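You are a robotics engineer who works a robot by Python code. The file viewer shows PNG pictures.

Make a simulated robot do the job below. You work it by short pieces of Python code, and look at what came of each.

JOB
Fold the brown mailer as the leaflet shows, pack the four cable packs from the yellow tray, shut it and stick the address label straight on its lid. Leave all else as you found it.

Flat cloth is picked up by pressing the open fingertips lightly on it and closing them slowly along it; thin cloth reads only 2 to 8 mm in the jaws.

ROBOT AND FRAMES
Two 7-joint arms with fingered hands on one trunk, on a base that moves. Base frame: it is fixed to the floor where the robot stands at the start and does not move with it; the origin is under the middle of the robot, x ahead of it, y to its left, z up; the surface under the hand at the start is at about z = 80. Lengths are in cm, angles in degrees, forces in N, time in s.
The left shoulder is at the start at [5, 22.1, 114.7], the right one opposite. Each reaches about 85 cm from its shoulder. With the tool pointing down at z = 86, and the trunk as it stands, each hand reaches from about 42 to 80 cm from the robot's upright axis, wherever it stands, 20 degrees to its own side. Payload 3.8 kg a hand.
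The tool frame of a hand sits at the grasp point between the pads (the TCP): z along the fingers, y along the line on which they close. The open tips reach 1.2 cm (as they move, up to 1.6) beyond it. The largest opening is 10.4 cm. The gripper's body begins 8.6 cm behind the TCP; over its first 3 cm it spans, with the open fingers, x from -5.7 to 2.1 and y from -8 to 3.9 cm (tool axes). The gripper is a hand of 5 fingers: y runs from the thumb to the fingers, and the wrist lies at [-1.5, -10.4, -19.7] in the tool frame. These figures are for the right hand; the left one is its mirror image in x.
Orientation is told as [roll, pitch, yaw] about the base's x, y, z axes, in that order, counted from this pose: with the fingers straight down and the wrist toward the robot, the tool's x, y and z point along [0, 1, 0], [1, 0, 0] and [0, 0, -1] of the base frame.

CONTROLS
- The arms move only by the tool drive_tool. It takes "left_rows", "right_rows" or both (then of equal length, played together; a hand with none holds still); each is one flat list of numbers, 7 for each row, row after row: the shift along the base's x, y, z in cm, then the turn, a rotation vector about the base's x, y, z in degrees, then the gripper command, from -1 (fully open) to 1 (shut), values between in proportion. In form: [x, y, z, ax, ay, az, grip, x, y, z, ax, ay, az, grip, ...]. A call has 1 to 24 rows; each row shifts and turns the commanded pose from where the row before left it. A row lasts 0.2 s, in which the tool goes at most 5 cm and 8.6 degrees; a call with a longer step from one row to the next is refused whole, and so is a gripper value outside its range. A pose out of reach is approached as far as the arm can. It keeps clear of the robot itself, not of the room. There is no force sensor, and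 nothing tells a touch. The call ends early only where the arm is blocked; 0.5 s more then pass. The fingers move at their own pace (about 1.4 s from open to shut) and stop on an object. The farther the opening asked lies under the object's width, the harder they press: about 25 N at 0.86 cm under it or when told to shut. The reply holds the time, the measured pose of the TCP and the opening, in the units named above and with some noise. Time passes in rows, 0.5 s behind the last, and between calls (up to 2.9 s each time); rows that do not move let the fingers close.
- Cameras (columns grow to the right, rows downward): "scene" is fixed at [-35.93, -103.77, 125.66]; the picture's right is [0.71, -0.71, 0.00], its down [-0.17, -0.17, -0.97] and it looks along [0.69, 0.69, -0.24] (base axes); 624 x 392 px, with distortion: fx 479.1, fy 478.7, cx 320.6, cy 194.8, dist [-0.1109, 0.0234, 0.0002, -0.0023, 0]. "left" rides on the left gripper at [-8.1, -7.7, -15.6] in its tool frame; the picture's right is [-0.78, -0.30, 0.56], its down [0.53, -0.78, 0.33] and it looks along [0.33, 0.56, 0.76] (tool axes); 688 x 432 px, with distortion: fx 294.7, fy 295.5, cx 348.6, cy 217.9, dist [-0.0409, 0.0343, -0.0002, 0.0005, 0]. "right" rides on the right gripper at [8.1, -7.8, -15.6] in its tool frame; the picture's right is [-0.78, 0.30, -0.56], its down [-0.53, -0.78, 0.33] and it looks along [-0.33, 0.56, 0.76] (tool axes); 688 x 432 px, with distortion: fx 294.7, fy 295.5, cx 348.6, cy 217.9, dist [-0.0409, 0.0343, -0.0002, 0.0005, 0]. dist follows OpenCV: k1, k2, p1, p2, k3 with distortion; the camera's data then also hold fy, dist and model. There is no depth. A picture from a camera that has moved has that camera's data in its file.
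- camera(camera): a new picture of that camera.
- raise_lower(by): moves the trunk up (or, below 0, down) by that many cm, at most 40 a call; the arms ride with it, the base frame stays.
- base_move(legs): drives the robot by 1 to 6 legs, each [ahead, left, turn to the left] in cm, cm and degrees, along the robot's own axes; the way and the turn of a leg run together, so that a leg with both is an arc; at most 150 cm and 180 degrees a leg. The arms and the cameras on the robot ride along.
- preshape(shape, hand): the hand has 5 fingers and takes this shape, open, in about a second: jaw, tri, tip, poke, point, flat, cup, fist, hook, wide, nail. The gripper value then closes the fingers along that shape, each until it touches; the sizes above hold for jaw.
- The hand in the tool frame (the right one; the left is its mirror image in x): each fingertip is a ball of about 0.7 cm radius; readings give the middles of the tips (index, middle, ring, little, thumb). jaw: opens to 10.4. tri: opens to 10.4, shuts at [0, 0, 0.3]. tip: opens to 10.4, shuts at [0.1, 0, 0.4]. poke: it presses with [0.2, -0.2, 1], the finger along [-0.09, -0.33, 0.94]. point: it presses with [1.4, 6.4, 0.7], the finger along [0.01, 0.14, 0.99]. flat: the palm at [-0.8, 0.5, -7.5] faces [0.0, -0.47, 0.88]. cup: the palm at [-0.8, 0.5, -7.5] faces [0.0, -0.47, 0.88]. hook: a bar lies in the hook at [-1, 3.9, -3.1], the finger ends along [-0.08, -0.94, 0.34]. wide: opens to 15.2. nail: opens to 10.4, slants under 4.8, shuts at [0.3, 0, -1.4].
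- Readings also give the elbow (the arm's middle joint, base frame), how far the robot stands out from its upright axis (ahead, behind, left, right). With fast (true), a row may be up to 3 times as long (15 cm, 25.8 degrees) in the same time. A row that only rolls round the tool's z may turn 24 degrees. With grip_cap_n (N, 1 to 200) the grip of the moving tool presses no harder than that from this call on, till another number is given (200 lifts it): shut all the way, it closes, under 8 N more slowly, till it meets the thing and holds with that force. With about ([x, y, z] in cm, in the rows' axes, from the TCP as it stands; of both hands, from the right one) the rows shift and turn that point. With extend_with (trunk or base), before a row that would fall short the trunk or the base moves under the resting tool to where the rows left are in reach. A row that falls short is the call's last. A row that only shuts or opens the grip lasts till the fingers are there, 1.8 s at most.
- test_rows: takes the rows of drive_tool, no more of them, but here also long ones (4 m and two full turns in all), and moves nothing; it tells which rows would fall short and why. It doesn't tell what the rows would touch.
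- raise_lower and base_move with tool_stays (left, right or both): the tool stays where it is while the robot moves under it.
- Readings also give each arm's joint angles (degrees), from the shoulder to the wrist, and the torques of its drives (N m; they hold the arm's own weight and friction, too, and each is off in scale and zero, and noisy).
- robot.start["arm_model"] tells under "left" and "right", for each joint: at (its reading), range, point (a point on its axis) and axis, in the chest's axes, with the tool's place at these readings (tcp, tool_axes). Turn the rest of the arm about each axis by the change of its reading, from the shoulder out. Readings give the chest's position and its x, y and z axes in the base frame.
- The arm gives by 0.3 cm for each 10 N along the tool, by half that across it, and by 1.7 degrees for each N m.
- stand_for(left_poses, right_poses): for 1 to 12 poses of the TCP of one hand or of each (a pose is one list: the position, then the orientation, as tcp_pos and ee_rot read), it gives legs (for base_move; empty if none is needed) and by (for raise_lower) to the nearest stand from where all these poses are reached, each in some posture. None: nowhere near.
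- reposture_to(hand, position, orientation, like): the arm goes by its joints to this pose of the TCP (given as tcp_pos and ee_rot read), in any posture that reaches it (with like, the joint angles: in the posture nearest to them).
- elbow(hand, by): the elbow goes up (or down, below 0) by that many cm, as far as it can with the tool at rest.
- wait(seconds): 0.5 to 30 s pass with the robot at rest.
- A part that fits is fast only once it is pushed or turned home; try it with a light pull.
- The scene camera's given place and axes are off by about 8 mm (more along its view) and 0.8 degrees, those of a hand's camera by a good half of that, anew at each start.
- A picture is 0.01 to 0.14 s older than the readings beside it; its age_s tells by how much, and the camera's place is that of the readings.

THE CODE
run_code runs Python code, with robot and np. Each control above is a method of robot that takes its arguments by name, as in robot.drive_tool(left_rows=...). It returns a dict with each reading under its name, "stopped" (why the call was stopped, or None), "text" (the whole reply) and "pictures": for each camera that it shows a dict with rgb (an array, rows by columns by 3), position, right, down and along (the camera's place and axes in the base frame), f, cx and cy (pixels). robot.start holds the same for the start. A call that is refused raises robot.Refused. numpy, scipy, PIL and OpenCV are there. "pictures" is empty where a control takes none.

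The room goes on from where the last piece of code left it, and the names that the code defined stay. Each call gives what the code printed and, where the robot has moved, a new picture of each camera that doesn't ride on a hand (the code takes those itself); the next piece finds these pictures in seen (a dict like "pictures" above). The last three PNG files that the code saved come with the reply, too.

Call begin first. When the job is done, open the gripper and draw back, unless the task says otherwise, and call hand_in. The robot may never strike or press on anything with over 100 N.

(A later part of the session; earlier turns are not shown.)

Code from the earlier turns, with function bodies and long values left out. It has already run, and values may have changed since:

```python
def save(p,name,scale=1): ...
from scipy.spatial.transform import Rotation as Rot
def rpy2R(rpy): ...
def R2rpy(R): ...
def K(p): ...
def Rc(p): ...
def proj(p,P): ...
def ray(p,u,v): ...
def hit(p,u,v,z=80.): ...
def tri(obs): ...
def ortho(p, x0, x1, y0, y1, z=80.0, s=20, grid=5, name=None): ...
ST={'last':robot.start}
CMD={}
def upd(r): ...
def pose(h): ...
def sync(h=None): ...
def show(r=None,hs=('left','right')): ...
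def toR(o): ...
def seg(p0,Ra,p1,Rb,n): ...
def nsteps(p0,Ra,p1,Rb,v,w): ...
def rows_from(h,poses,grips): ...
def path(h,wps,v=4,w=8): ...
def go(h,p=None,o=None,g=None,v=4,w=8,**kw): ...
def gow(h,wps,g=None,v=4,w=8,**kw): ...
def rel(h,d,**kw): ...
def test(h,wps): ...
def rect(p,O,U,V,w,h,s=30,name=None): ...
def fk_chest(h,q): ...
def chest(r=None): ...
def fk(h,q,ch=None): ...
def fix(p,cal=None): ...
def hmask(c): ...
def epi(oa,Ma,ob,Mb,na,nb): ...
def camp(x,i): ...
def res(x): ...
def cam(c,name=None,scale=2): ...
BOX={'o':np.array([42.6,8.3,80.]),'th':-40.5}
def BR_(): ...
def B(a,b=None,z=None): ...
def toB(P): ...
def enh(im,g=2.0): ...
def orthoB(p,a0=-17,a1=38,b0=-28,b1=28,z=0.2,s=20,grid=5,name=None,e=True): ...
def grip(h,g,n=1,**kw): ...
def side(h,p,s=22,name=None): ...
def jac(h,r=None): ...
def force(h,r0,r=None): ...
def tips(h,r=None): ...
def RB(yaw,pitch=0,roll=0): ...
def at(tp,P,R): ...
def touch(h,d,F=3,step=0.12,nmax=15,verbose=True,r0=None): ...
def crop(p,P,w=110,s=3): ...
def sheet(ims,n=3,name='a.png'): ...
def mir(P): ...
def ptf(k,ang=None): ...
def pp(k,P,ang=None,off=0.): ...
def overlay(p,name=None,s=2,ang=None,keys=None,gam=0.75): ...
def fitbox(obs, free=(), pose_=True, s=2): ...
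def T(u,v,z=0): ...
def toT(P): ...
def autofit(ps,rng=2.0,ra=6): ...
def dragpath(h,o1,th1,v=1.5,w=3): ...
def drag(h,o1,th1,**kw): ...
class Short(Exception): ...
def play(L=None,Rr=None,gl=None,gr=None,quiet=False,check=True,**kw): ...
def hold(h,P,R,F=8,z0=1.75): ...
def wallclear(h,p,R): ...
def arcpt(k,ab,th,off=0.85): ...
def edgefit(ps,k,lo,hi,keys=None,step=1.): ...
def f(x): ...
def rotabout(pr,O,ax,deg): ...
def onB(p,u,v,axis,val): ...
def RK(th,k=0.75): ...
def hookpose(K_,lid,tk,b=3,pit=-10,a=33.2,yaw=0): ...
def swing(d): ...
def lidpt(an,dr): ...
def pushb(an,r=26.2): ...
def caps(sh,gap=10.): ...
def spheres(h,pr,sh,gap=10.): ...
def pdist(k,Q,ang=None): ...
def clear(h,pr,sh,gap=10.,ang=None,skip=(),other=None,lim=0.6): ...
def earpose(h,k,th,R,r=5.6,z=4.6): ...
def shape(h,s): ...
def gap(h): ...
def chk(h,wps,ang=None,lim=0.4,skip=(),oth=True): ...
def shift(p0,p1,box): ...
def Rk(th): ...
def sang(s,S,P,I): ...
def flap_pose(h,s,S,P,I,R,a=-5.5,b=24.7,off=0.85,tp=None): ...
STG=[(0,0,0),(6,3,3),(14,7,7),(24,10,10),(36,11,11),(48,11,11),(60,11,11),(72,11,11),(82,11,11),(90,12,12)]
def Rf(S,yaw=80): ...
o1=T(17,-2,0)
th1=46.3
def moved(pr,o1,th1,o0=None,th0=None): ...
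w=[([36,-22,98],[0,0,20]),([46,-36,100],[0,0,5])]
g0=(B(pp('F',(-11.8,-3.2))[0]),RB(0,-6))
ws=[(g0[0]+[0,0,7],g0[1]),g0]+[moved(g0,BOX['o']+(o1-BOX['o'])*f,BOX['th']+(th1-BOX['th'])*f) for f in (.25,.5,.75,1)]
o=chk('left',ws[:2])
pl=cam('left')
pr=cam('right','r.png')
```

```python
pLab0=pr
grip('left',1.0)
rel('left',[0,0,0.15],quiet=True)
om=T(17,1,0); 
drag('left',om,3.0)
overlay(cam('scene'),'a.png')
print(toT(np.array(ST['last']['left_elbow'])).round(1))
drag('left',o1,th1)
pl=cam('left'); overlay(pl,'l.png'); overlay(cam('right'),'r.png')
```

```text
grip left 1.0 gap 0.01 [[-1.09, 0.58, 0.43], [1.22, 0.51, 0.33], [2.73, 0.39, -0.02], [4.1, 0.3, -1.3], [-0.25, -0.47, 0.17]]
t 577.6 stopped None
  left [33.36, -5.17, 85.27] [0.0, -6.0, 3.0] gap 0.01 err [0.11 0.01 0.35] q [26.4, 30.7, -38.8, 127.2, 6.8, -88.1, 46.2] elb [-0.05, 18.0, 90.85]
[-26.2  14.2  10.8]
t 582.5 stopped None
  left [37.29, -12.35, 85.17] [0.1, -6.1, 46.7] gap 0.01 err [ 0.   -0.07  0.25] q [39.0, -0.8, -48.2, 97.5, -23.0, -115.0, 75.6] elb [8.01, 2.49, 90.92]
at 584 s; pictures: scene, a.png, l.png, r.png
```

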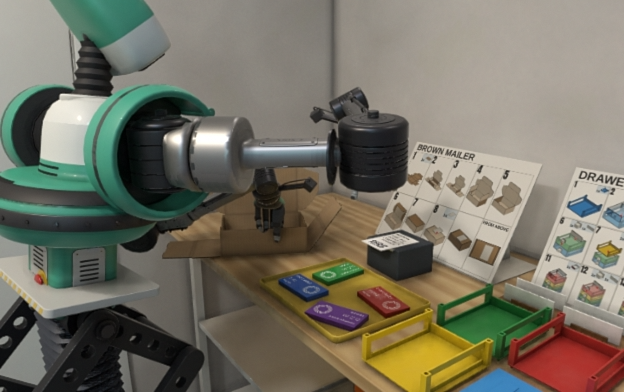

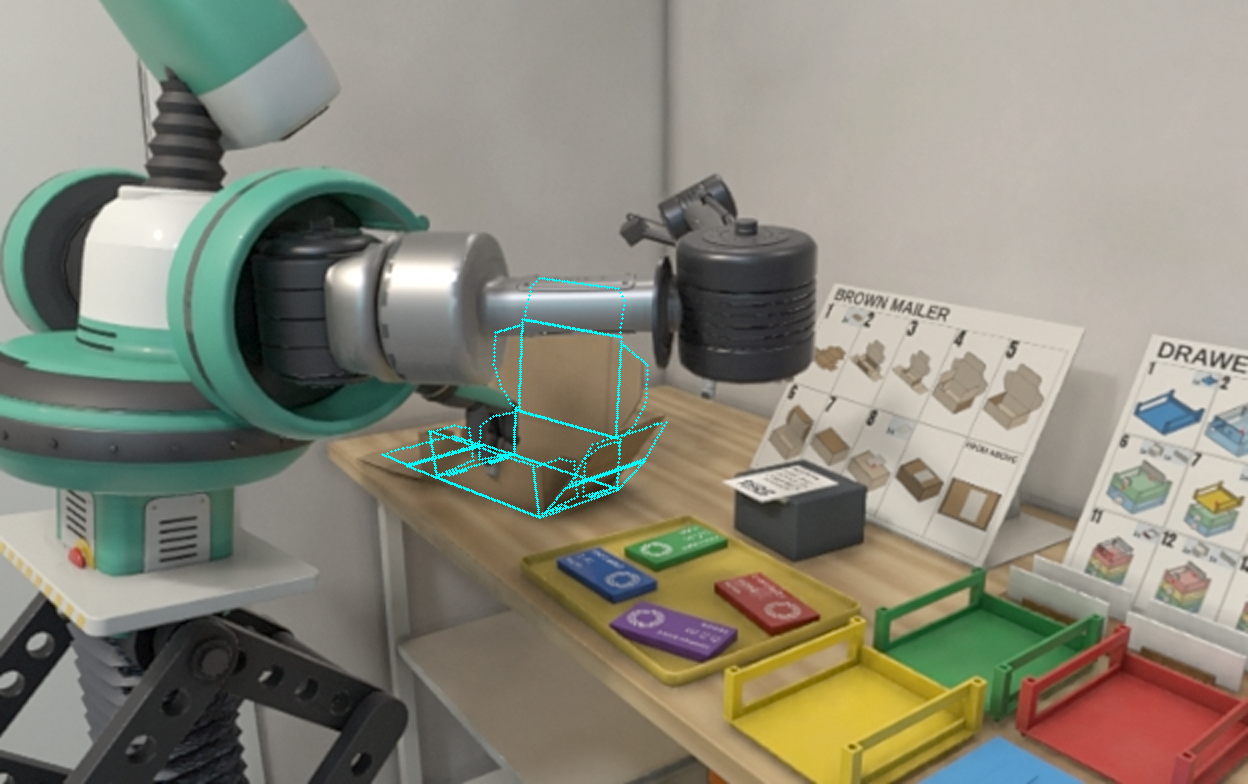

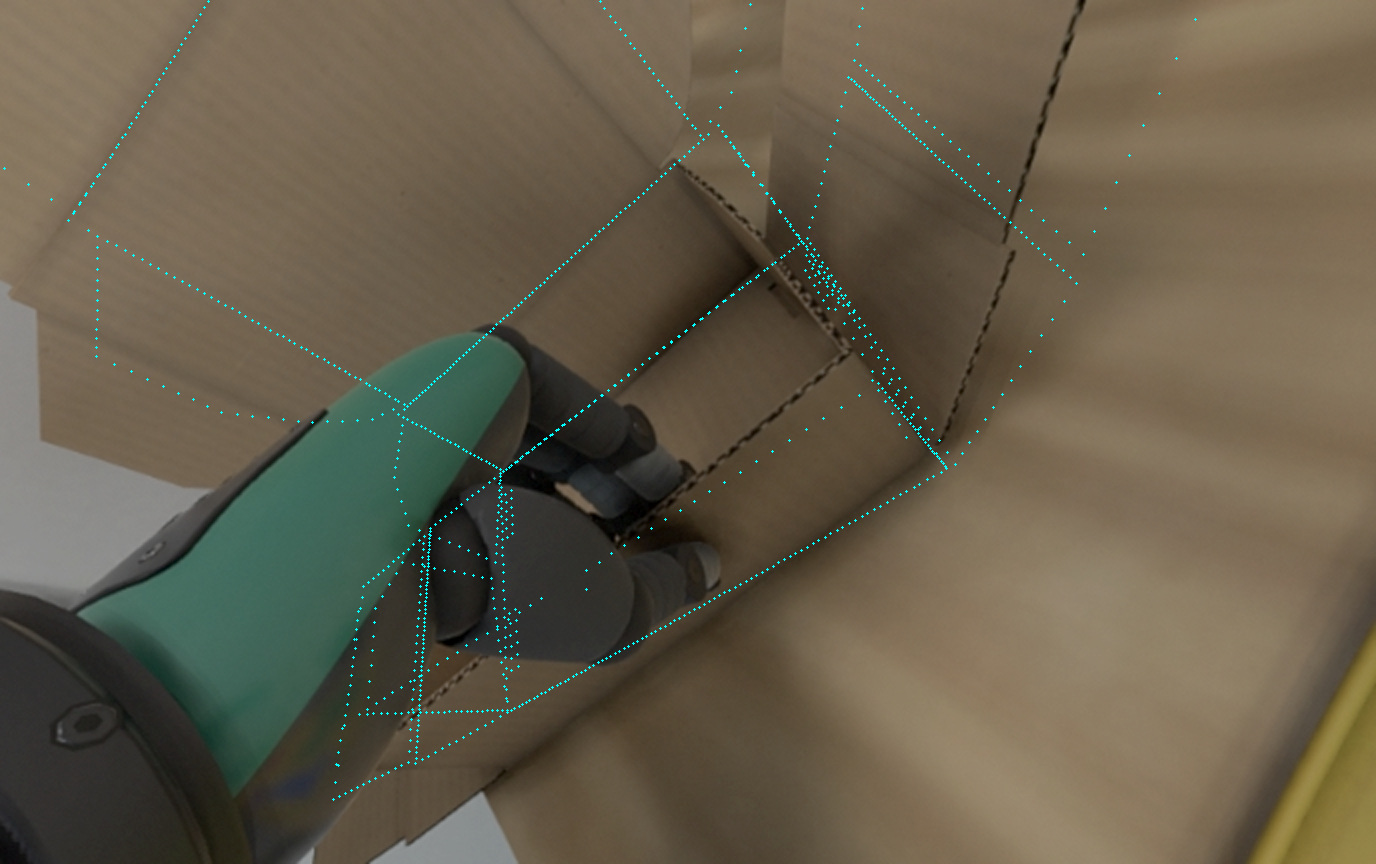

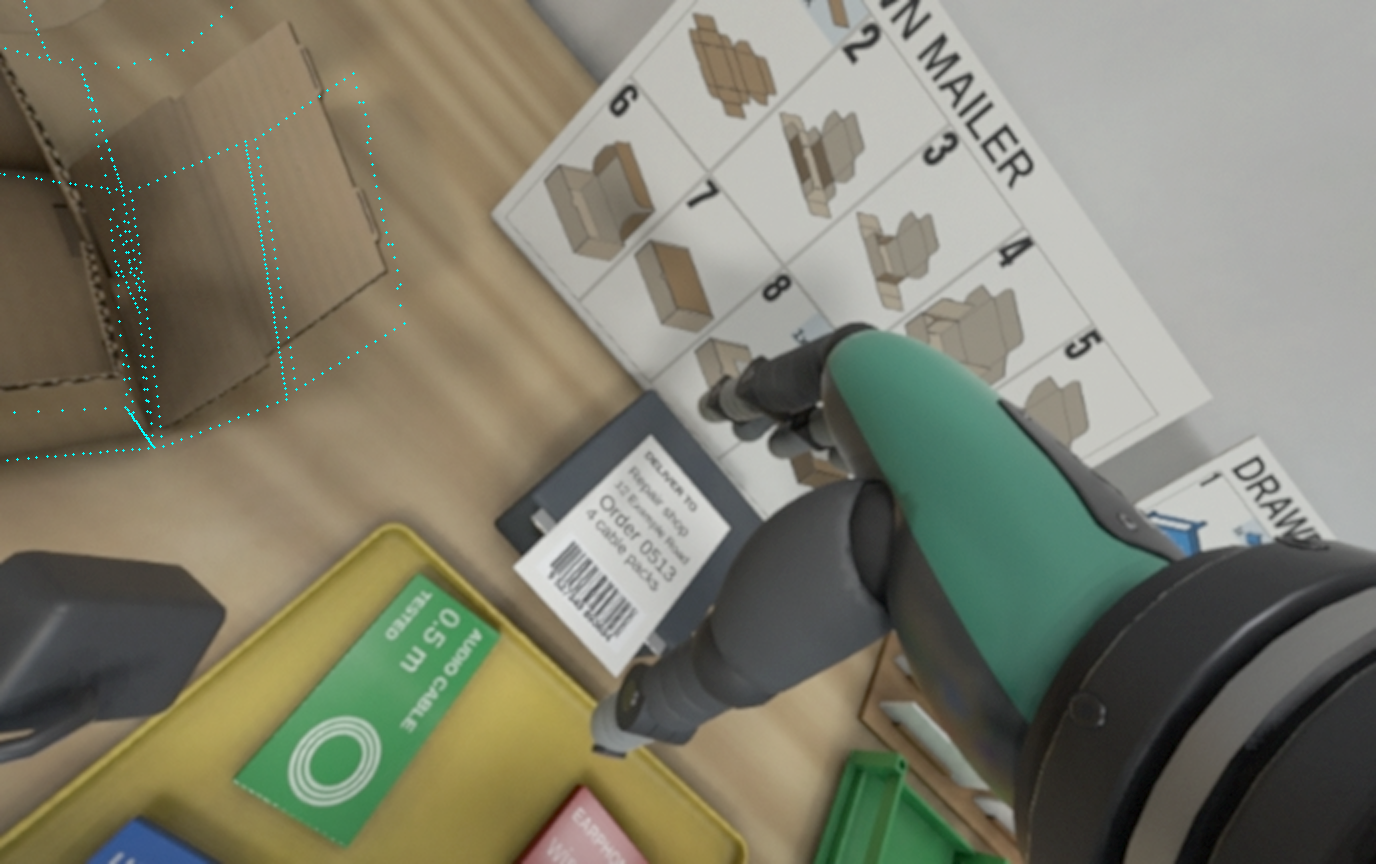

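```python
rel('left',[0,0,-0.15],quiet=True)
grip('left',0.2)
BOX['th']=55; BOX['o']=moved((BOX['o'],np.eye(3)),CMD['left'][0]*[1,1,0]+[0,0,80],9,CMD['left'][0]*[1,1,0]+[0,0,80],0)[0]
w=[(CMD['left'][0]+[0,0,5],[0,-8,42]),(CMD['left'][0]+[-2,2,9],[0,-8,25])]
print(test('left',w).split('\n')[0]); chk('left',w)
gow('left',w,v=2.5)
pl=cam('left'); pr=cam('right'); autofit([pl,pr],1.5,4); overlay(pl,'l.png'); overlay(pr,'r.png'); overlay(cam('scene'),'s.png')
```

```text
grip left 0.2 gap 4.06 [[-0.64, 2.86, 0.42], [1.14, 2.8, 0.39], [2.72, 2.78, 0.01], [4.21, 2.98, -1.22], [0.0, -2.93, 0.34]]
every row is in reach
  clear left {}
t 590.6 stopped None
  left [35.3, -10.16, 93.99] [0.0, -8.2, 25.1] gap 4.1 err [0.01 0.12 0.22] q [36.3, 2.4, -40.6, 118.7, -20.4, -113.8, 48.2] elb [6.85, 4.5, 90.01]
box [39.23 -3.93 53.19] T [15.9 -1.5  0. ] score 2.85
at 593 s; pictures: scene, l.png, r.png, s.png
```

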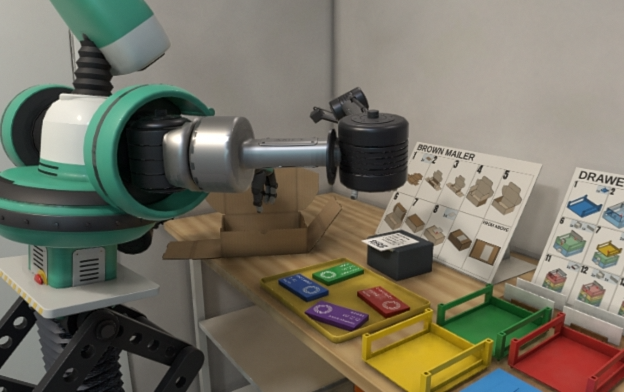

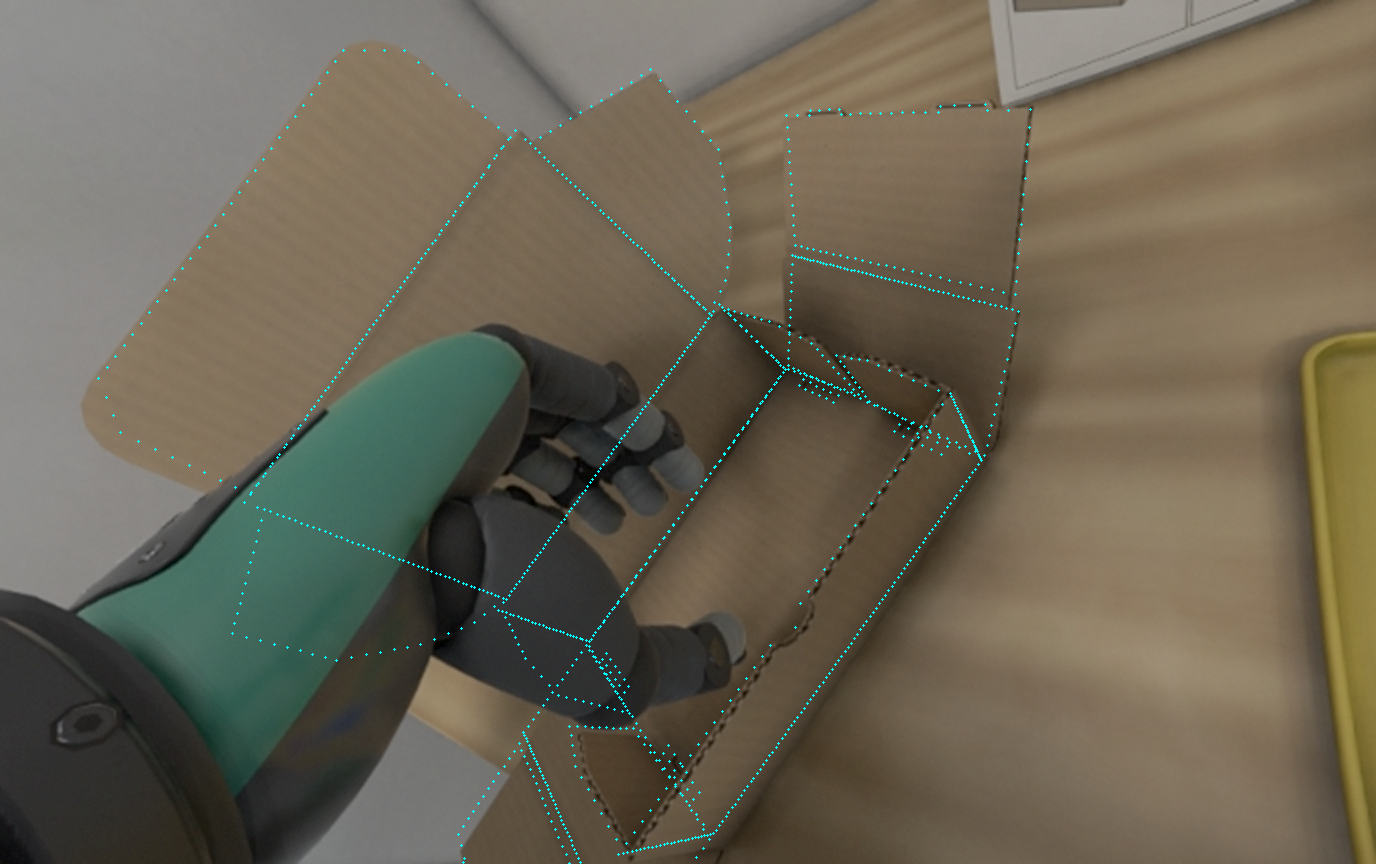

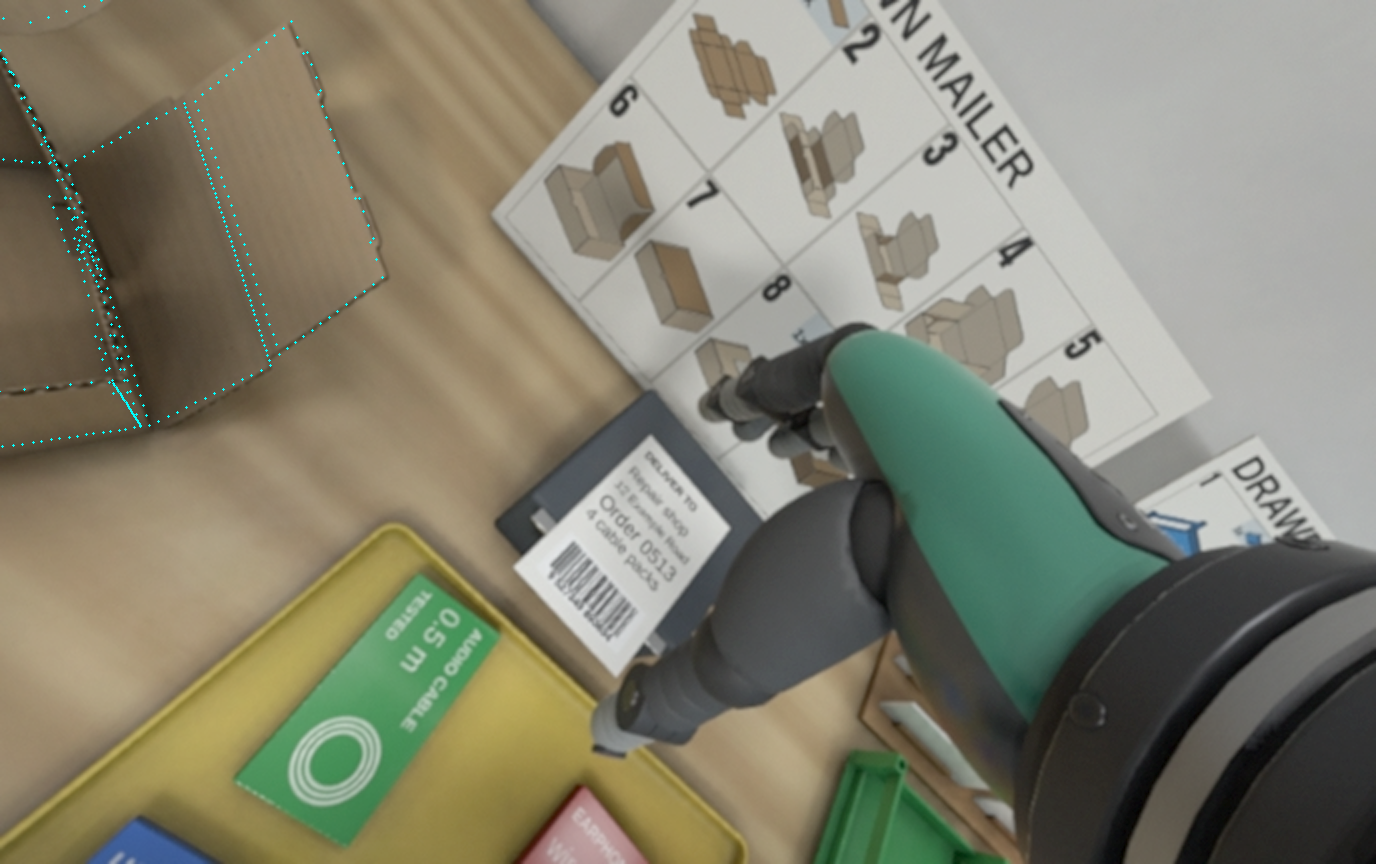

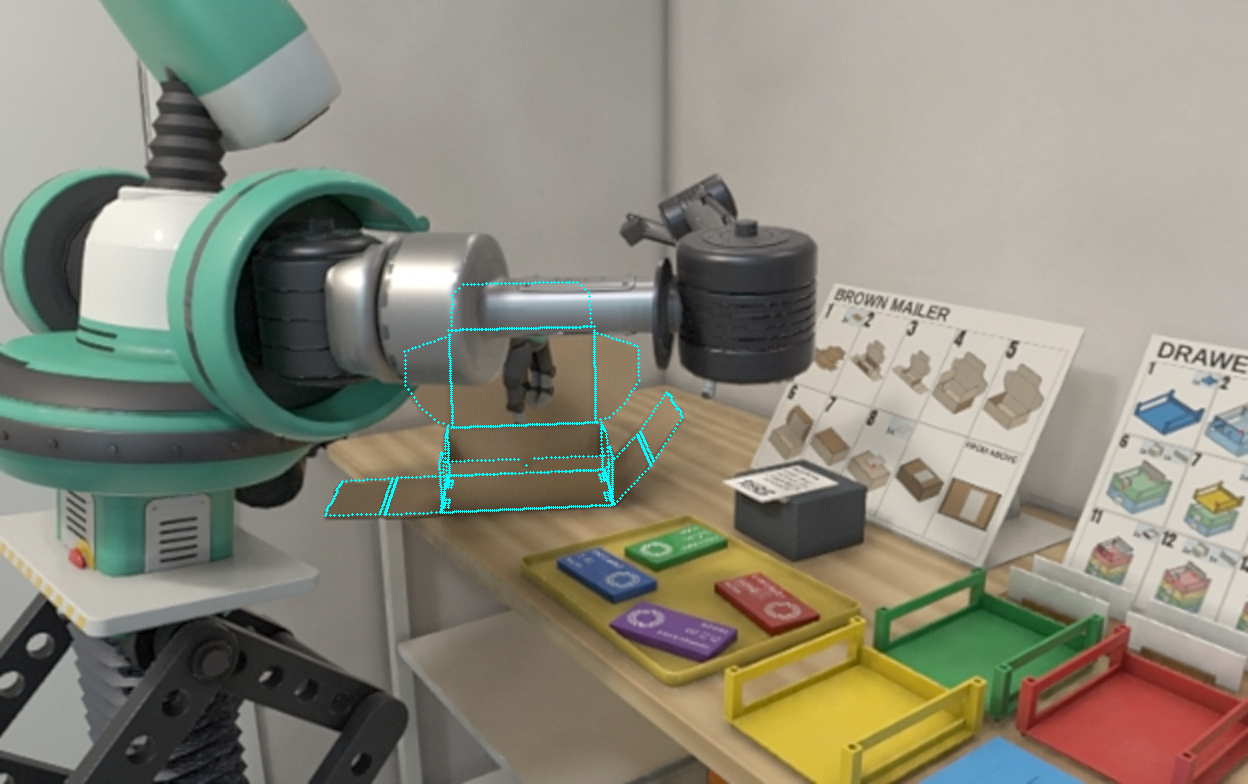

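```python
def RfL(S,yaw=-80): return RB(yaw,-28+min(S,60)/60*13)
q0=flap_pose('left','L',0,0,0,RfL(0),a=-2.5,off=1.25); q00=(q0[0]+BR_()@[-0.5,3.2,0],q0[1])
LW=[(q00[0]+[0,0,6],q00[1]),q00,q0]+[flap_pose('left','L',S,P,I,RfL(S),a=-2.5) for S,P,I in STG[::3]]
HR=(B(-1.0,-3,1.3),RB(30))
P6=lambda w:[float(v) for v in list(w[0])+list(R2rpy(w[1]))]
print(robot.stand_for(left_poses=[P6(w) for w in LW],right_poses=[P6(HR),P6((HR[0]+[0,0,10],HR[1]))])['text'])
print([np.round(P6(w),0).tolist() for w in LW],P6(HR))
print(clear('right',HR,'jaw',8.2,lim=0.8))
for S,P,I in STG:
    print(S,clear('left',flap_pose('left','L',S,P,I,RfL(S),a=-2.5),'nail',4.45,sang('L',S,P,I),other=(HR,'jaw',8.2),lim=0.8))
```

```text
legs: [[0.0, 0.0, 15.0]]
by: 0.0
[[18.0, 9.0, 85.0, 0.0, -28.0, -27.0], [18.0, 9.0, 79.0, 0.0, -28.0, -27.0], [21.0, 7.0, 79.0, 0.0, -28.0, -27.0], [21.0, 7.0, 79.0, 0.0, -28.0, -27.0], [22.0, 6.0, 87.0, 0.0, -23.0, -27.0], [27.0, 3.0, 92.0, 0.0, -15.0, -27.0], [33.0, -2.0, 93.0, 0.0, -15.0, -27.0]] [41.03630971922852, -6.526052091580655, 81.3, 0.0, 0.0, 83.19406143695865]
{'idx/base': -0.2, 'thumb/base': -0.1, 'fing/base': -0.2, 'fing/K': 0.5, 'TABLE/idx': 0.1}
0 {'thumb/IL': -0.2}
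6 {'thumb/IL': -0.2}
14 {'thumb/IL': -0.2}
24 {'thumb/IL': -0.2}
36 {'thumb/IL': -0.2}
48 {'thumb/IL': -0.1}
60 {'thumb/IL': -0.1}
72 {'curl/IL': 0.8, 'thumb/IL': -0.1}
82 {'thumb/IL': -0.1}
90 {'thumb/IL': -0.1}
at 595 s; pictures: scene
```

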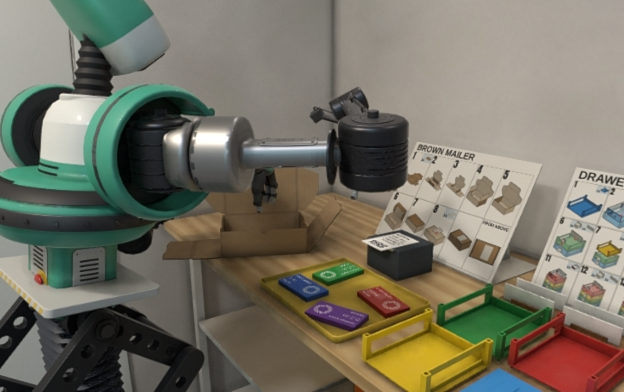

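```python
r=upd(robot.base_move(legs=[[-10,0,0],[0,0,12]])); sync(); show()
print(r['text'][-330:])
wl=[(B(-5,22,13),RB(-60,-15)),LW[0]]
print(test('left',wl+LW[1:]).split('\n')[0]); chk('left',wl)
wr=[(B(-4,-5,14),RB(25)),(B(-1.2,-3,11),RB(30)),(B(-1,-3,2.2),RB(30))]
print(test('right',wr).split('\n')[0])
```

```text
t 599.8 stopped None
  left [22.48, -1.15, 93.91] [-0.1, -8.1, 37.6] gap 4.1 err [0. 0. 0.] q [36.3, 2.4, -40.6, 118.7, -20.5, -113.9, 48.4] elb [-8.69, 7.22, 90.33]
  right [38.01, -24.07, 100.07] [0.1, 0.0, 17.5] gap 9.74 err [0. 0. 0.] q [99.3, 60.4, -83.8, 108.8, 64.9, -72.5, 51.1] elb [12.05, -56.95, 115.64]
7, 0.7, 8.19, -0.91, -0.65, 0.43, 0.09]
right_elbow: [12.05, -56.95, 115.64]
trunk travel left (down, up): [-22.8, 22.9]
robot x, y, heading: [-22.27, -19.13, 17.1]
stands out: [63.8, 34.9, 34.7, 52.9]
chest position: [-21.22, -19.23, 115.49]
chest axes: [[0.946, 0.2931, -0.1384], [-0.296, 0.9552, 0.0], [0.1322, 0.0409, 0.9904]]
every row is in reach
  clear left {}
every row is in reach
at 601 s; pictures: scene
```

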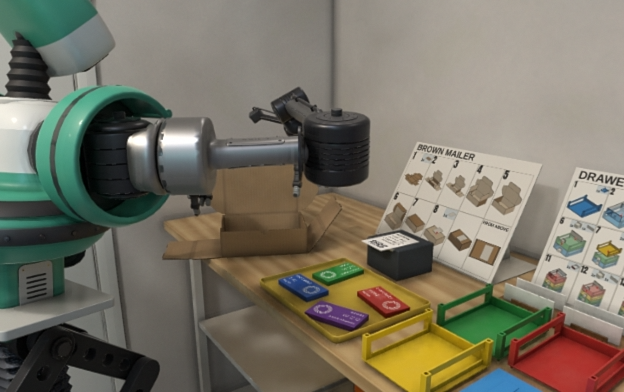

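```python
gow('left',wl,v=4); print(toT(np.array(ST['last']['left_elbow'])).round(1))
shape('left','nail'); grip('left',0.15)
grip('right',-0.6)
o=chk('right',wr)
if min(o.values(),default=1)>0: gow('right',wr[:2],v=4)
pl=cam('left'); pr=cam('right'); autofit([pl,pr],1.5,3); overlay(pl,'l.png'); overlay(pr,'r.png'); overlay(cam('scene'),'s.png')
```

```text
t 605.0 stopped None
  left [18.04, 8.98, 85.09] [0.2, -28.1, -27.0] gap 4.1 err [-0.05 -0.    0.02] q [-1.5, 41.8, -5.1, 122.7, 67.4, -41.4, -28.8] elb [-30.08, 21.25, 92.73]
[-56.4  12.9  12.7]
grip left 0.15 gap 4.45 [[-0.11, 2.83, -1.45], [0.98, -0.37, -4.74], [2.49, -0.68, -5.46], [3.69, -0.76, -6.18], [-0.07, -3.03, -1.54]]
grip right -0.6 gap 8.18 [[0.59, 5.02, 0.37], [-1.14, 4.98, 0.42], [-2.69, 4.98, 0.03], [-4.15, 4.96, -1.47], [0.04, -4.81, 0.29]]
  clear right {}
t 611.8 stopped None
  right [40.8, -6.48, 90.92] [0.0, 0.0, 82.8] gap 8.14 err [-0.12  0.21 -0.08] q [87.1, 25.7, -77.7, 60.7, 99.2, -60.9, -37.2] elb [18.22, -40.67, 110.07]
box [39.17 -4.18 54.87] T [15.9 -1.8  0. ] score 4.79
at 612 s; pictures: scene, l.png, r.png, s.png
```

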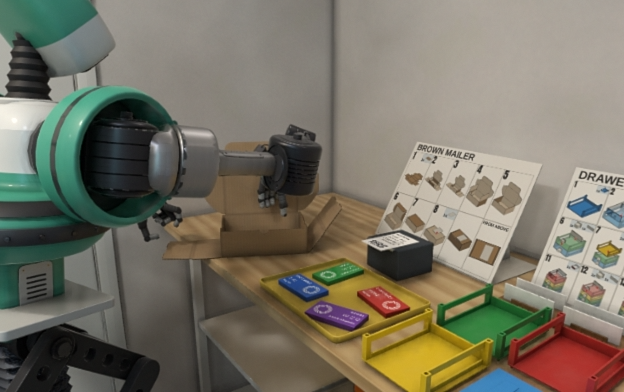

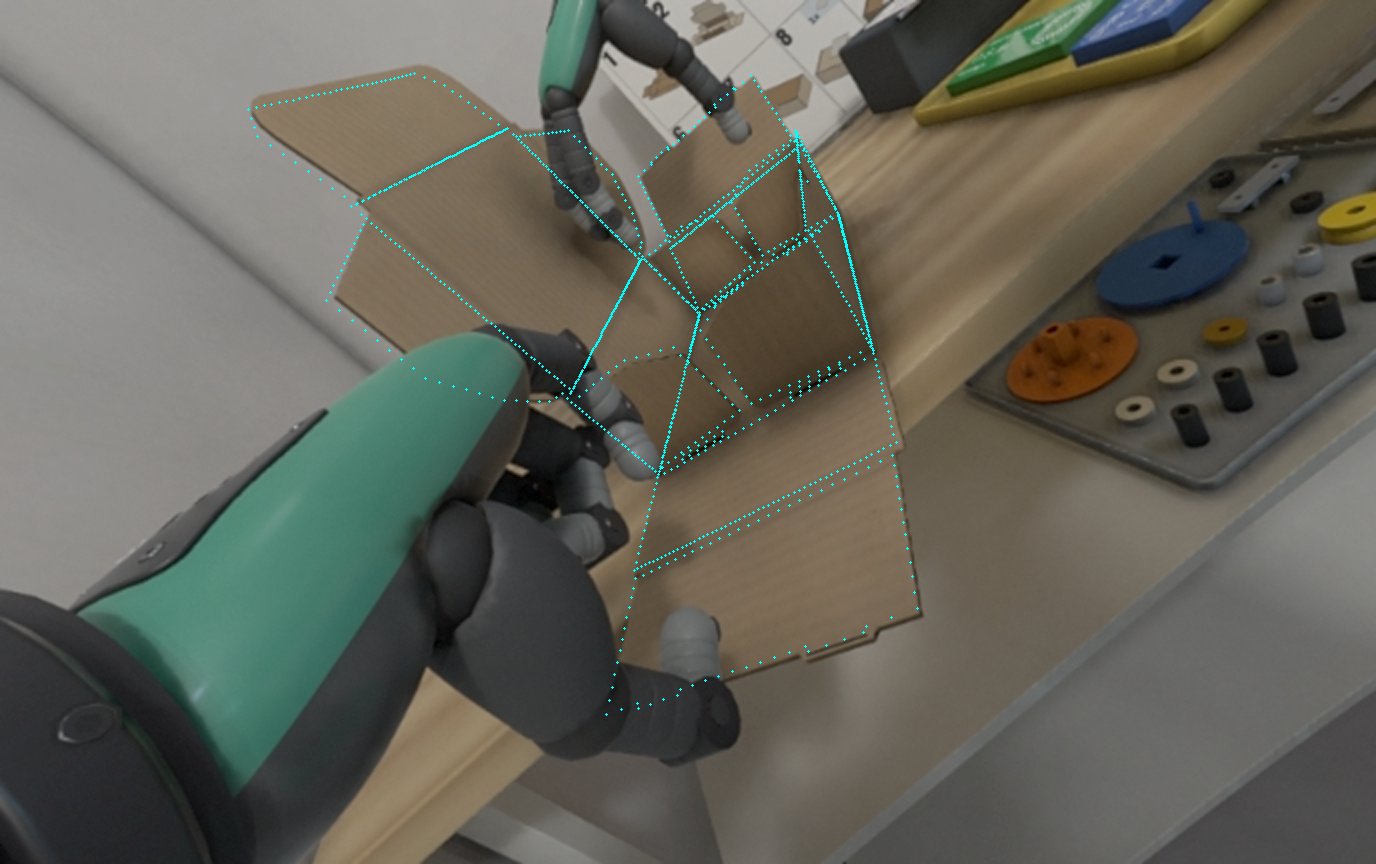

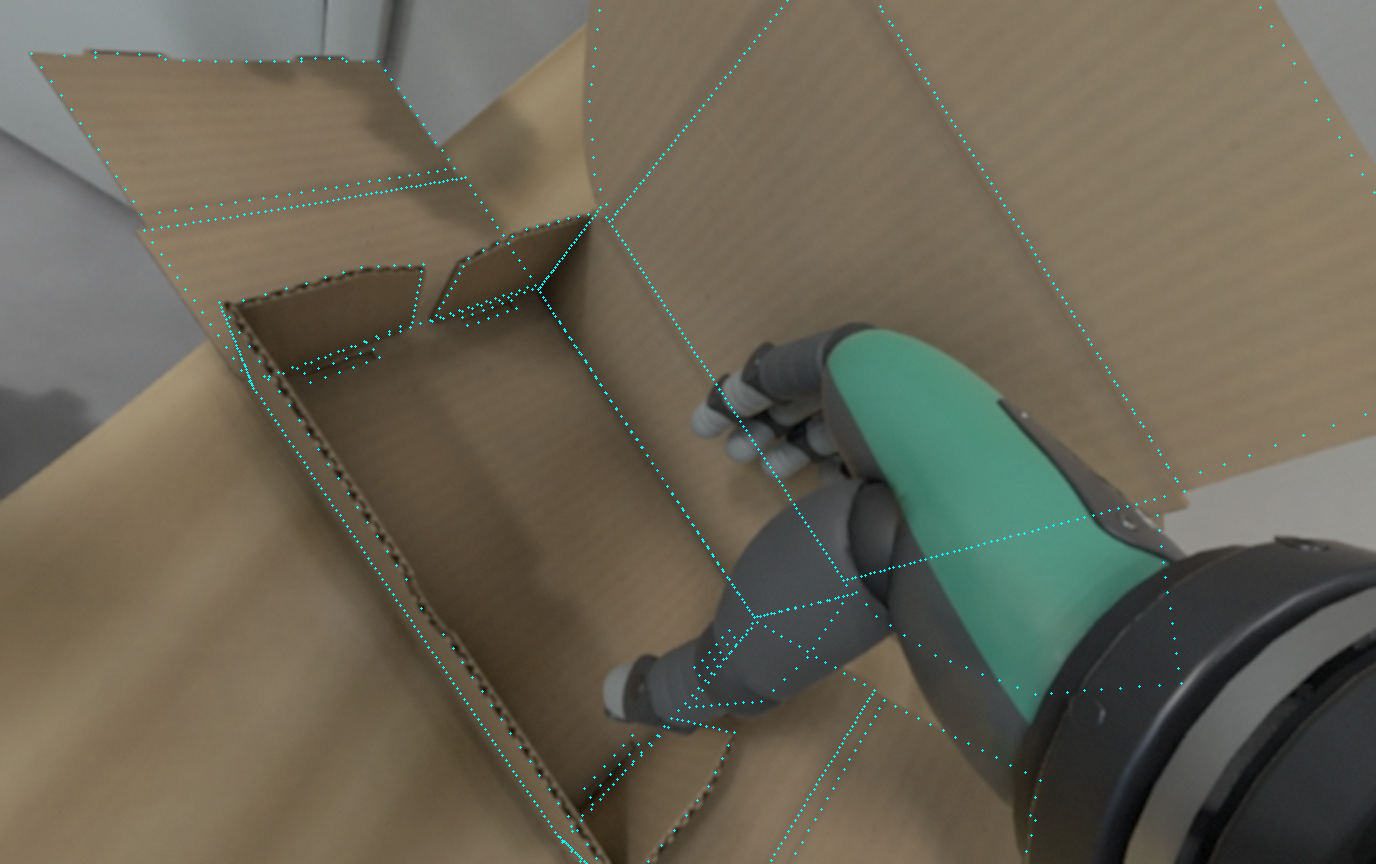

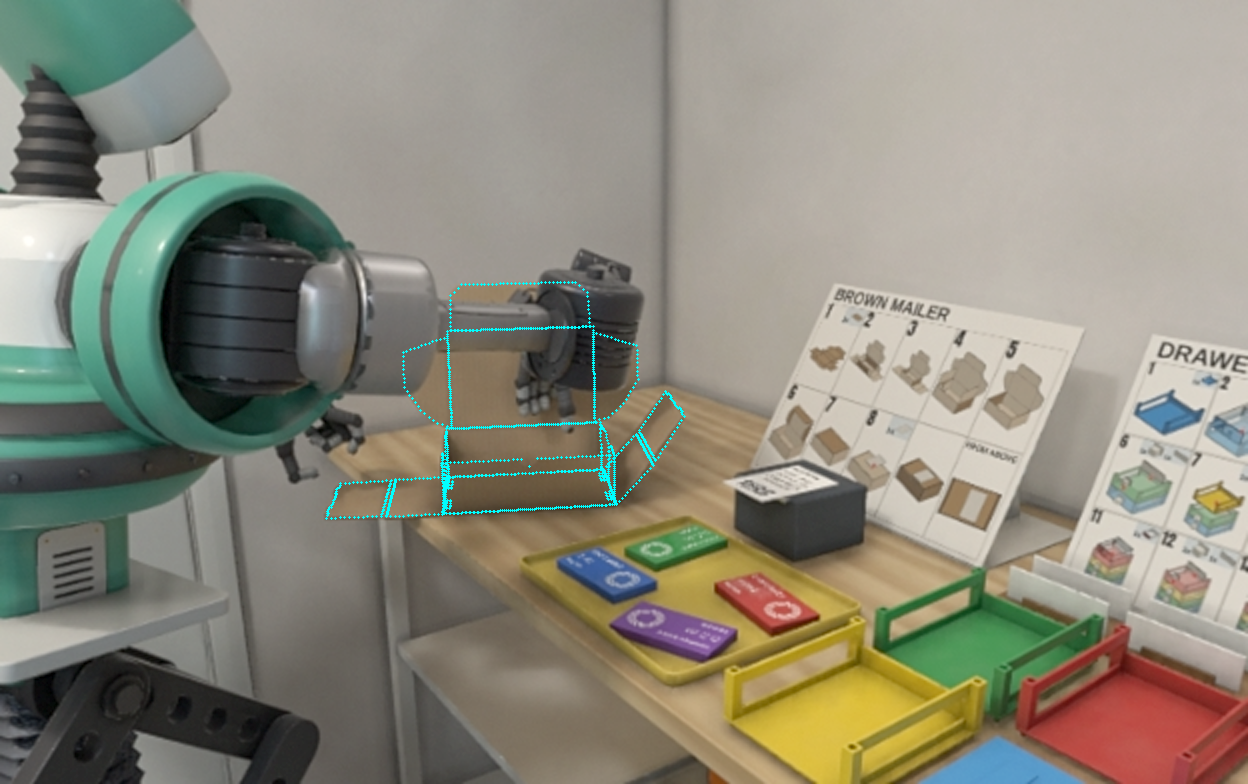

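```python
wr=[(B(-1.2,-3,8),RB(30)),(B(-1,-3,2.2),RB(30))]
o=chk('right',wr); assert min(o.values(),default=1)>0
gow('right',wr,v=3,quiet=True); hold('right',B(-1,-3,1.3),RB(30),F=13)
q0=flap_pose('left','L',0,0,0,RfL(0),a=-2.0,off=1.4); q00=(q0[0]+BR_()@[-0.5,3.2,0],q0[1])
chk('left',[q00,q0]); gow('left',[q00],v=2.5,quiet=True); gow('left',[q0],v=1.5,quiet=True)
overlay(cam('scene'),'a.png',keys=['SL','PL','IL','base'])
gow('left',[flap_pose('left','L',S,P,I,RfL(S),a=-2.0) for S,P,I in STG],v=1.5)
a=sang('L',*STG[-1])
overlay(cam('right'),'r.png',ang=a,keys=['SL','PL','IL','base']); overlay(cam('scene'),'s.png',ang=a,keys=['SL','PL','IL','base'])
```

```text
clear right {}
right holds [ 2.9  1.1 15.5] [-1.   -3.    0.25] [[3.1, -0.1, 1.1], [-5.2, -5.5, 1.1]]
  clear left {'thumb/IL': 0.0}
t 624.7 stopped None
  left [33.01, -1.61, 93.01] [0.3, -15.2, -25.2] gap 4.45 err [-0.12 -0.05  0.19] q [44.8, 16.2, -30.3, 99.9, 39.1, -70.1, -3.7] elb [-7.88, 15.11, 93.78]
at 625 s; pictures: scene, a.png, r.png, s.png
```

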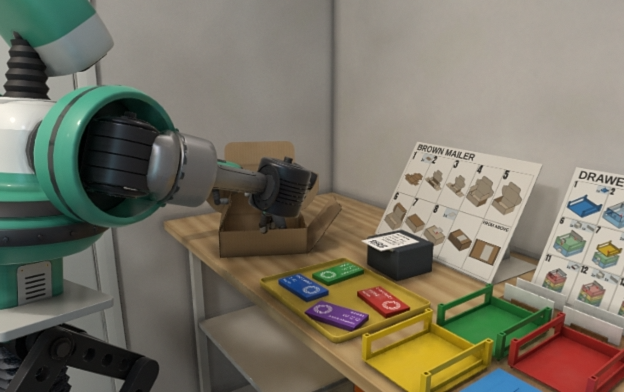

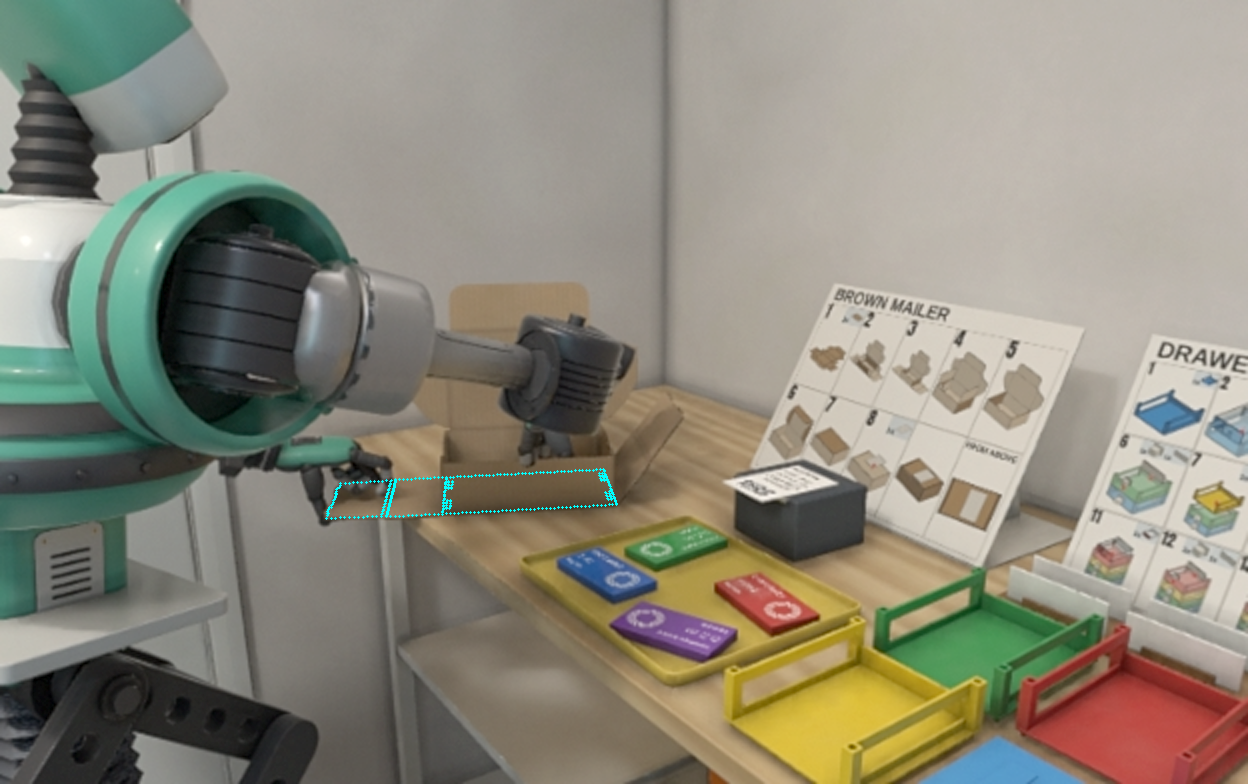

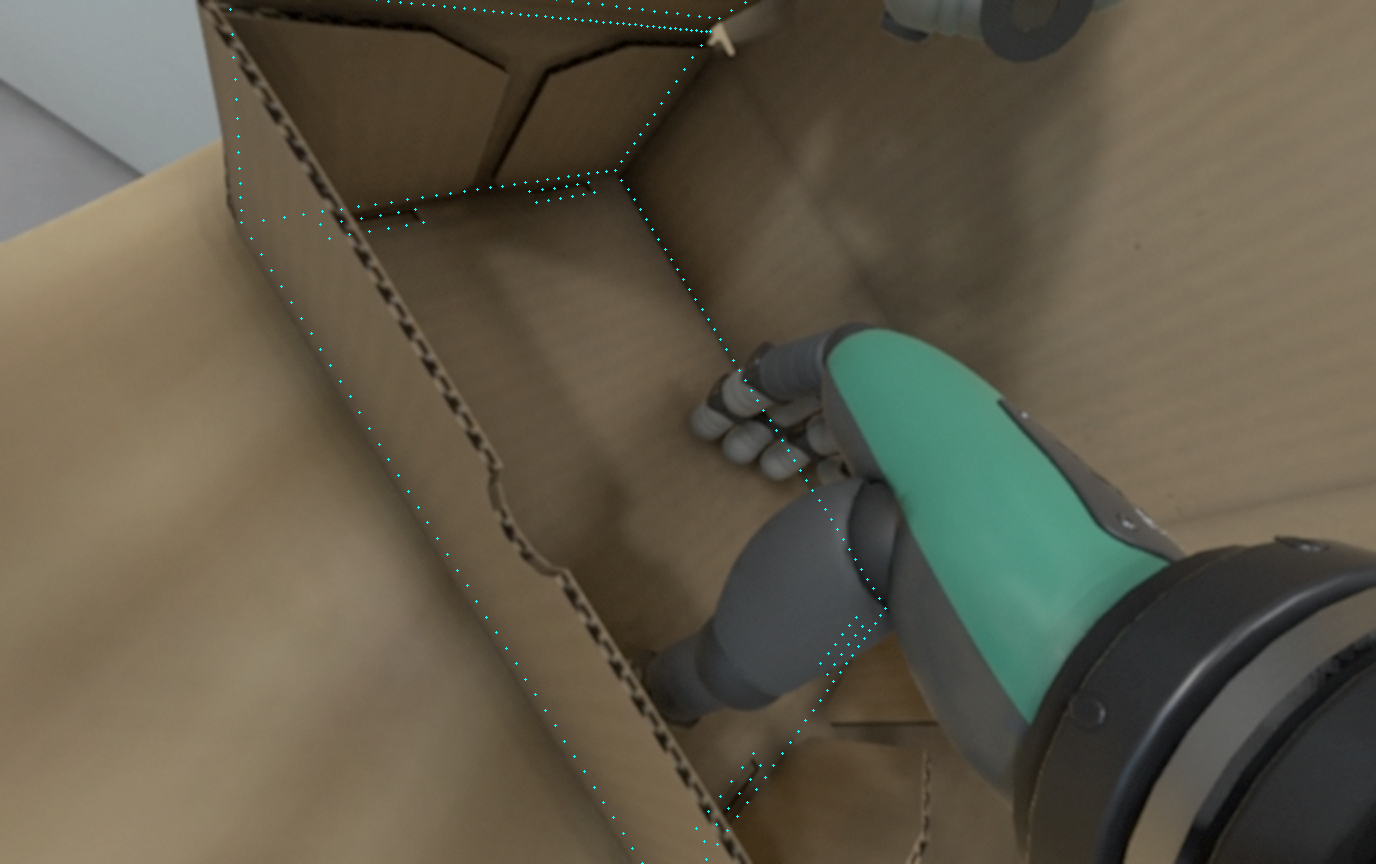

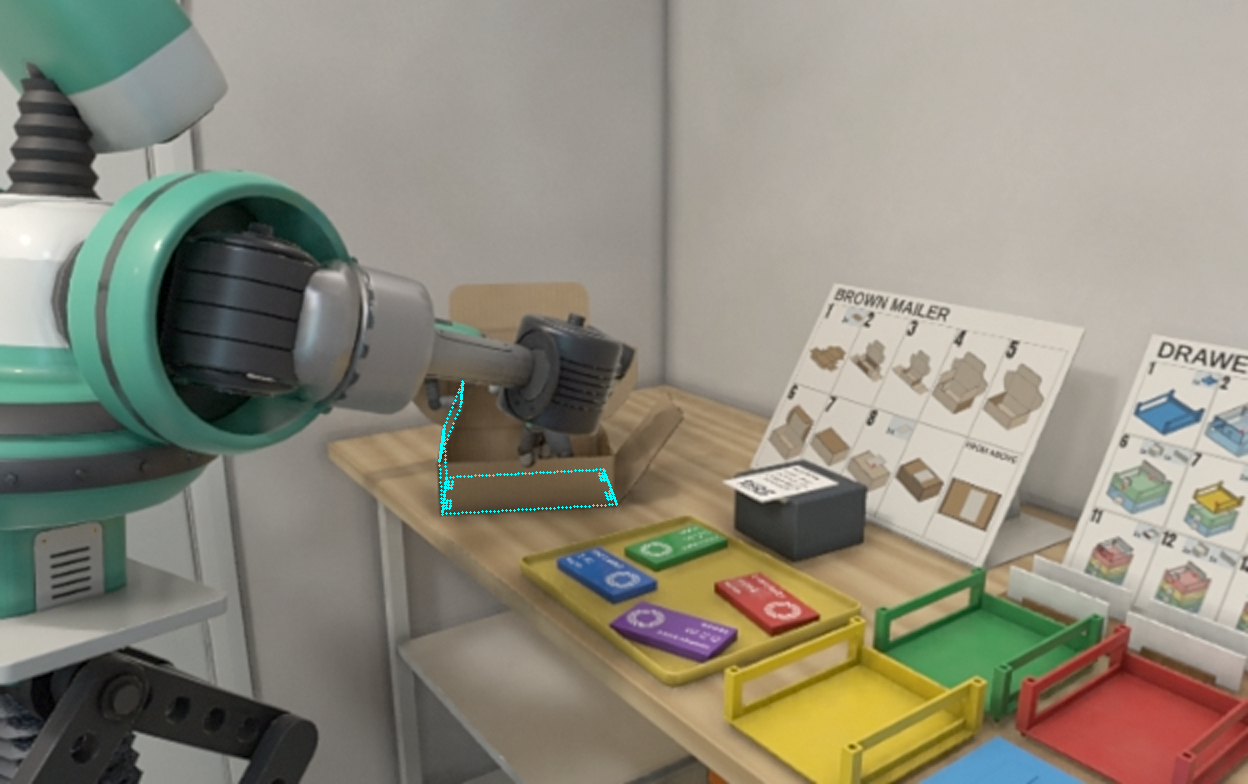

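```python
HRc=(CMD['right'],'jaw',8.2)
for ps,pit in ((36,-18),(48,-22),(60,-26),(72,-30)):
    print(ps,clear('left',flap_pose('left','L',91,ps/2,ps/2,RB(-80,pit),a=-2.0),'nail',4.45,sang('L',91,ps/2,ps/2),other=HRc,lim=0.8))
def g_of(gp): return float(np.interp(gp,[0,4.1,5.2,8.2,10.2],[1,0.2,0,-0.6,-1]))
def roll_pose(s,S,psi,pitch=None,zt=None,dist=7.3,rf=4.3,a0=-1.2,sq=0.0,yaw=90):
    sb=1 if s=='L' else -1; an=sang(s,S,psi/2,psi/2)
    Fp=pp('I'+s,(a0,sb*(19.05+rf)),an,off=-0.85+sq)[0]
    if zt is not None:
        Tp=pp('S'+s,(a0,sb*(11.3+zt)),an,off=-0.85+sq)[0]; d=Fp-Tp; dist=np.linalg.norm(d); pitch=-np.degrees(np.arctan2(d[2],-sb*d[1]))
    R=RB(-sb*yaw,pitch)
    return at(np.array([0,dist/2,0.35]),B(Fp),R),R,dist-1.4,pitch
ROLL=[dict(S=40,psi=10,pitch=-58),dict(S=50,psi=16,pitch=-55),dict(S=62,psi=22,pitch=-51),dict(S=75,psi=24,pitch=-46),dict(S=88,psi=26,pitch=-42),dict(S=90,psi=45,pitch=-40),dict(S=90,psi=65,pitch=-38),dict(S=90,psi=80,pitch=-36),
      dict(S=90,psi=95,zt=4.6),dict(S=90,psi=110,zt=4.4),dict(S=90,psi=125,zt=4.1),dict(S=90,psi=140,zt=3.8),dict(S=90,psi=155,zt=3.4),dict(S=90,psi=168,zt=3.1),dict(S=90,psi=180,zt=2.9)]
for k in ROLL:
    p,R,gp,pit=roll_pose('L',**k)
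    print(k,round(gp,1),round(pit),toB(p).round(1),clear('left',(p,R),'jaw',gp,sang('L',k['S'],k['psi']/2,k['psi']/2),other=HRc,lim=0.4))
```

```text
36 {'thumb/IL': -0.0}
48 {'thumb/IL': 0.0}
60 {'thumb/IL': 0.0}
72 {'thumb/IL': -0.2, 'HAND idx/palm': 2.3}
{'S': 40, 'psi': 10, 'pitch': -58} 5.9 -58 [-1.2 22.8  5. ] {'idx/IL': -0.3, 'fing/IL': -0.3}
{'S': 50, 'psi': 16, 'pitch': -55} 5.9 -55 [-1.2 21.1  6.9] {'idx/IL': -0.1, 'fing/IL': -0.1}
{'S': 62, 'psi': 22, 'pitch': -51} 5.9 -51 [-1.2 18.7  8.6] {'idx/IL': -0.1, 'fing/IL': -0.1}
{'S': 75, 'psi': 24, 'pitch': -46} 5.9 -46 [-1.2 16.1  9.7] {'idx/IL': -0.1, 'fing/IL': -0.1}
{'S': 88, 'psi': 26, 'pitch': -42} 5.9 -42 [-1.2 13.4 10. ] {'idx/IL': -0.1, 'fing/IL': -0.1}
{'S': 90, 'psi': 45, 'pitch': -40} 5.9 -40 [-1.2 11.6  9.4] {'idx/IL': -0.1, 'fing/IL': -0.1}
{'S': 90, 'psi': 65, 'pitch': -38} 5.9 -38 [-1.2 10.5  8.4] {'idx/IL': -0.1, 'fing/IL': -0.1}
{'S': 90, 'psi': 80, 'pitch': -36} 5.9 -36 [-1.2 10.   7.5] {'idx/IL': -0.1, 'fing/IL': -0.1}
{'S': 90, 'psi': 95, 'zt': 4.6} 5.2 -31 [-1.2  9.5  6.8] {'thumb/eFL': 0.1, 'thumb/SL': -0.1, 'idx/IL': -0.1, 'fing/IL': -0.1}
{'S': 90, 'psi': 110, 'zt': 4.4} 4.8 -23 [-1.2  9.4  6.1] {'thumb/eFL': 0.1, 'thumb/SL': -0.1, 'idx/IL': -0.1, 'fing/IL': -0.1}
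{'S': 90, 'psi': 125, 'zt': 4.1} 4.2 -16 [-1.2  9.5  5.4] {'thumb/eFL': 0.1, 'thumb/SL': -0.1, 'idx/IL': -0.1, 'fing/IL': -0.1}
{'S': 90, 'psi': 140, 'zt': 3.8} 3.5 -9 [-1.2  9.8  4.7] {'thumb/eFL': 0.1, 'thumb/SL': -0.1, 'idx/IL': -0.1, 'fing/IL': -0.1}
{'S': 90, 'psi': 155, 'zt': 3.4} 2.7 -4 [-1.2 10.1  4.1] {'thumb/eFL': 0.1, 'thumb/SL': -0.1, 'idx/IL': -0.1, 'fing/IL': -0.1}
{'S': 90, 'psi': 168, 'zt': 3.1} 1.8 -1 [-1.2 10.5  3.6] {'thumb/eFL': 0.1, 'thumb/SL': -0.1, 'idx/IL': -0.1, 'fing/IL': -0.1}
{'S': 90, 'psi': 180, 'zt': 2.9} 1.0 2 [-1.2 11.   3.3] {'idx/eFL': 0.4, 'thumb/eFL': 0.1, 'fing/eKL': 0.2, 'thumb/SL': -0.1, 'idx/IL': -0.1, 'fing/IL': -0.1}
at 625 s; pictures: none, as the robot has not moved
```

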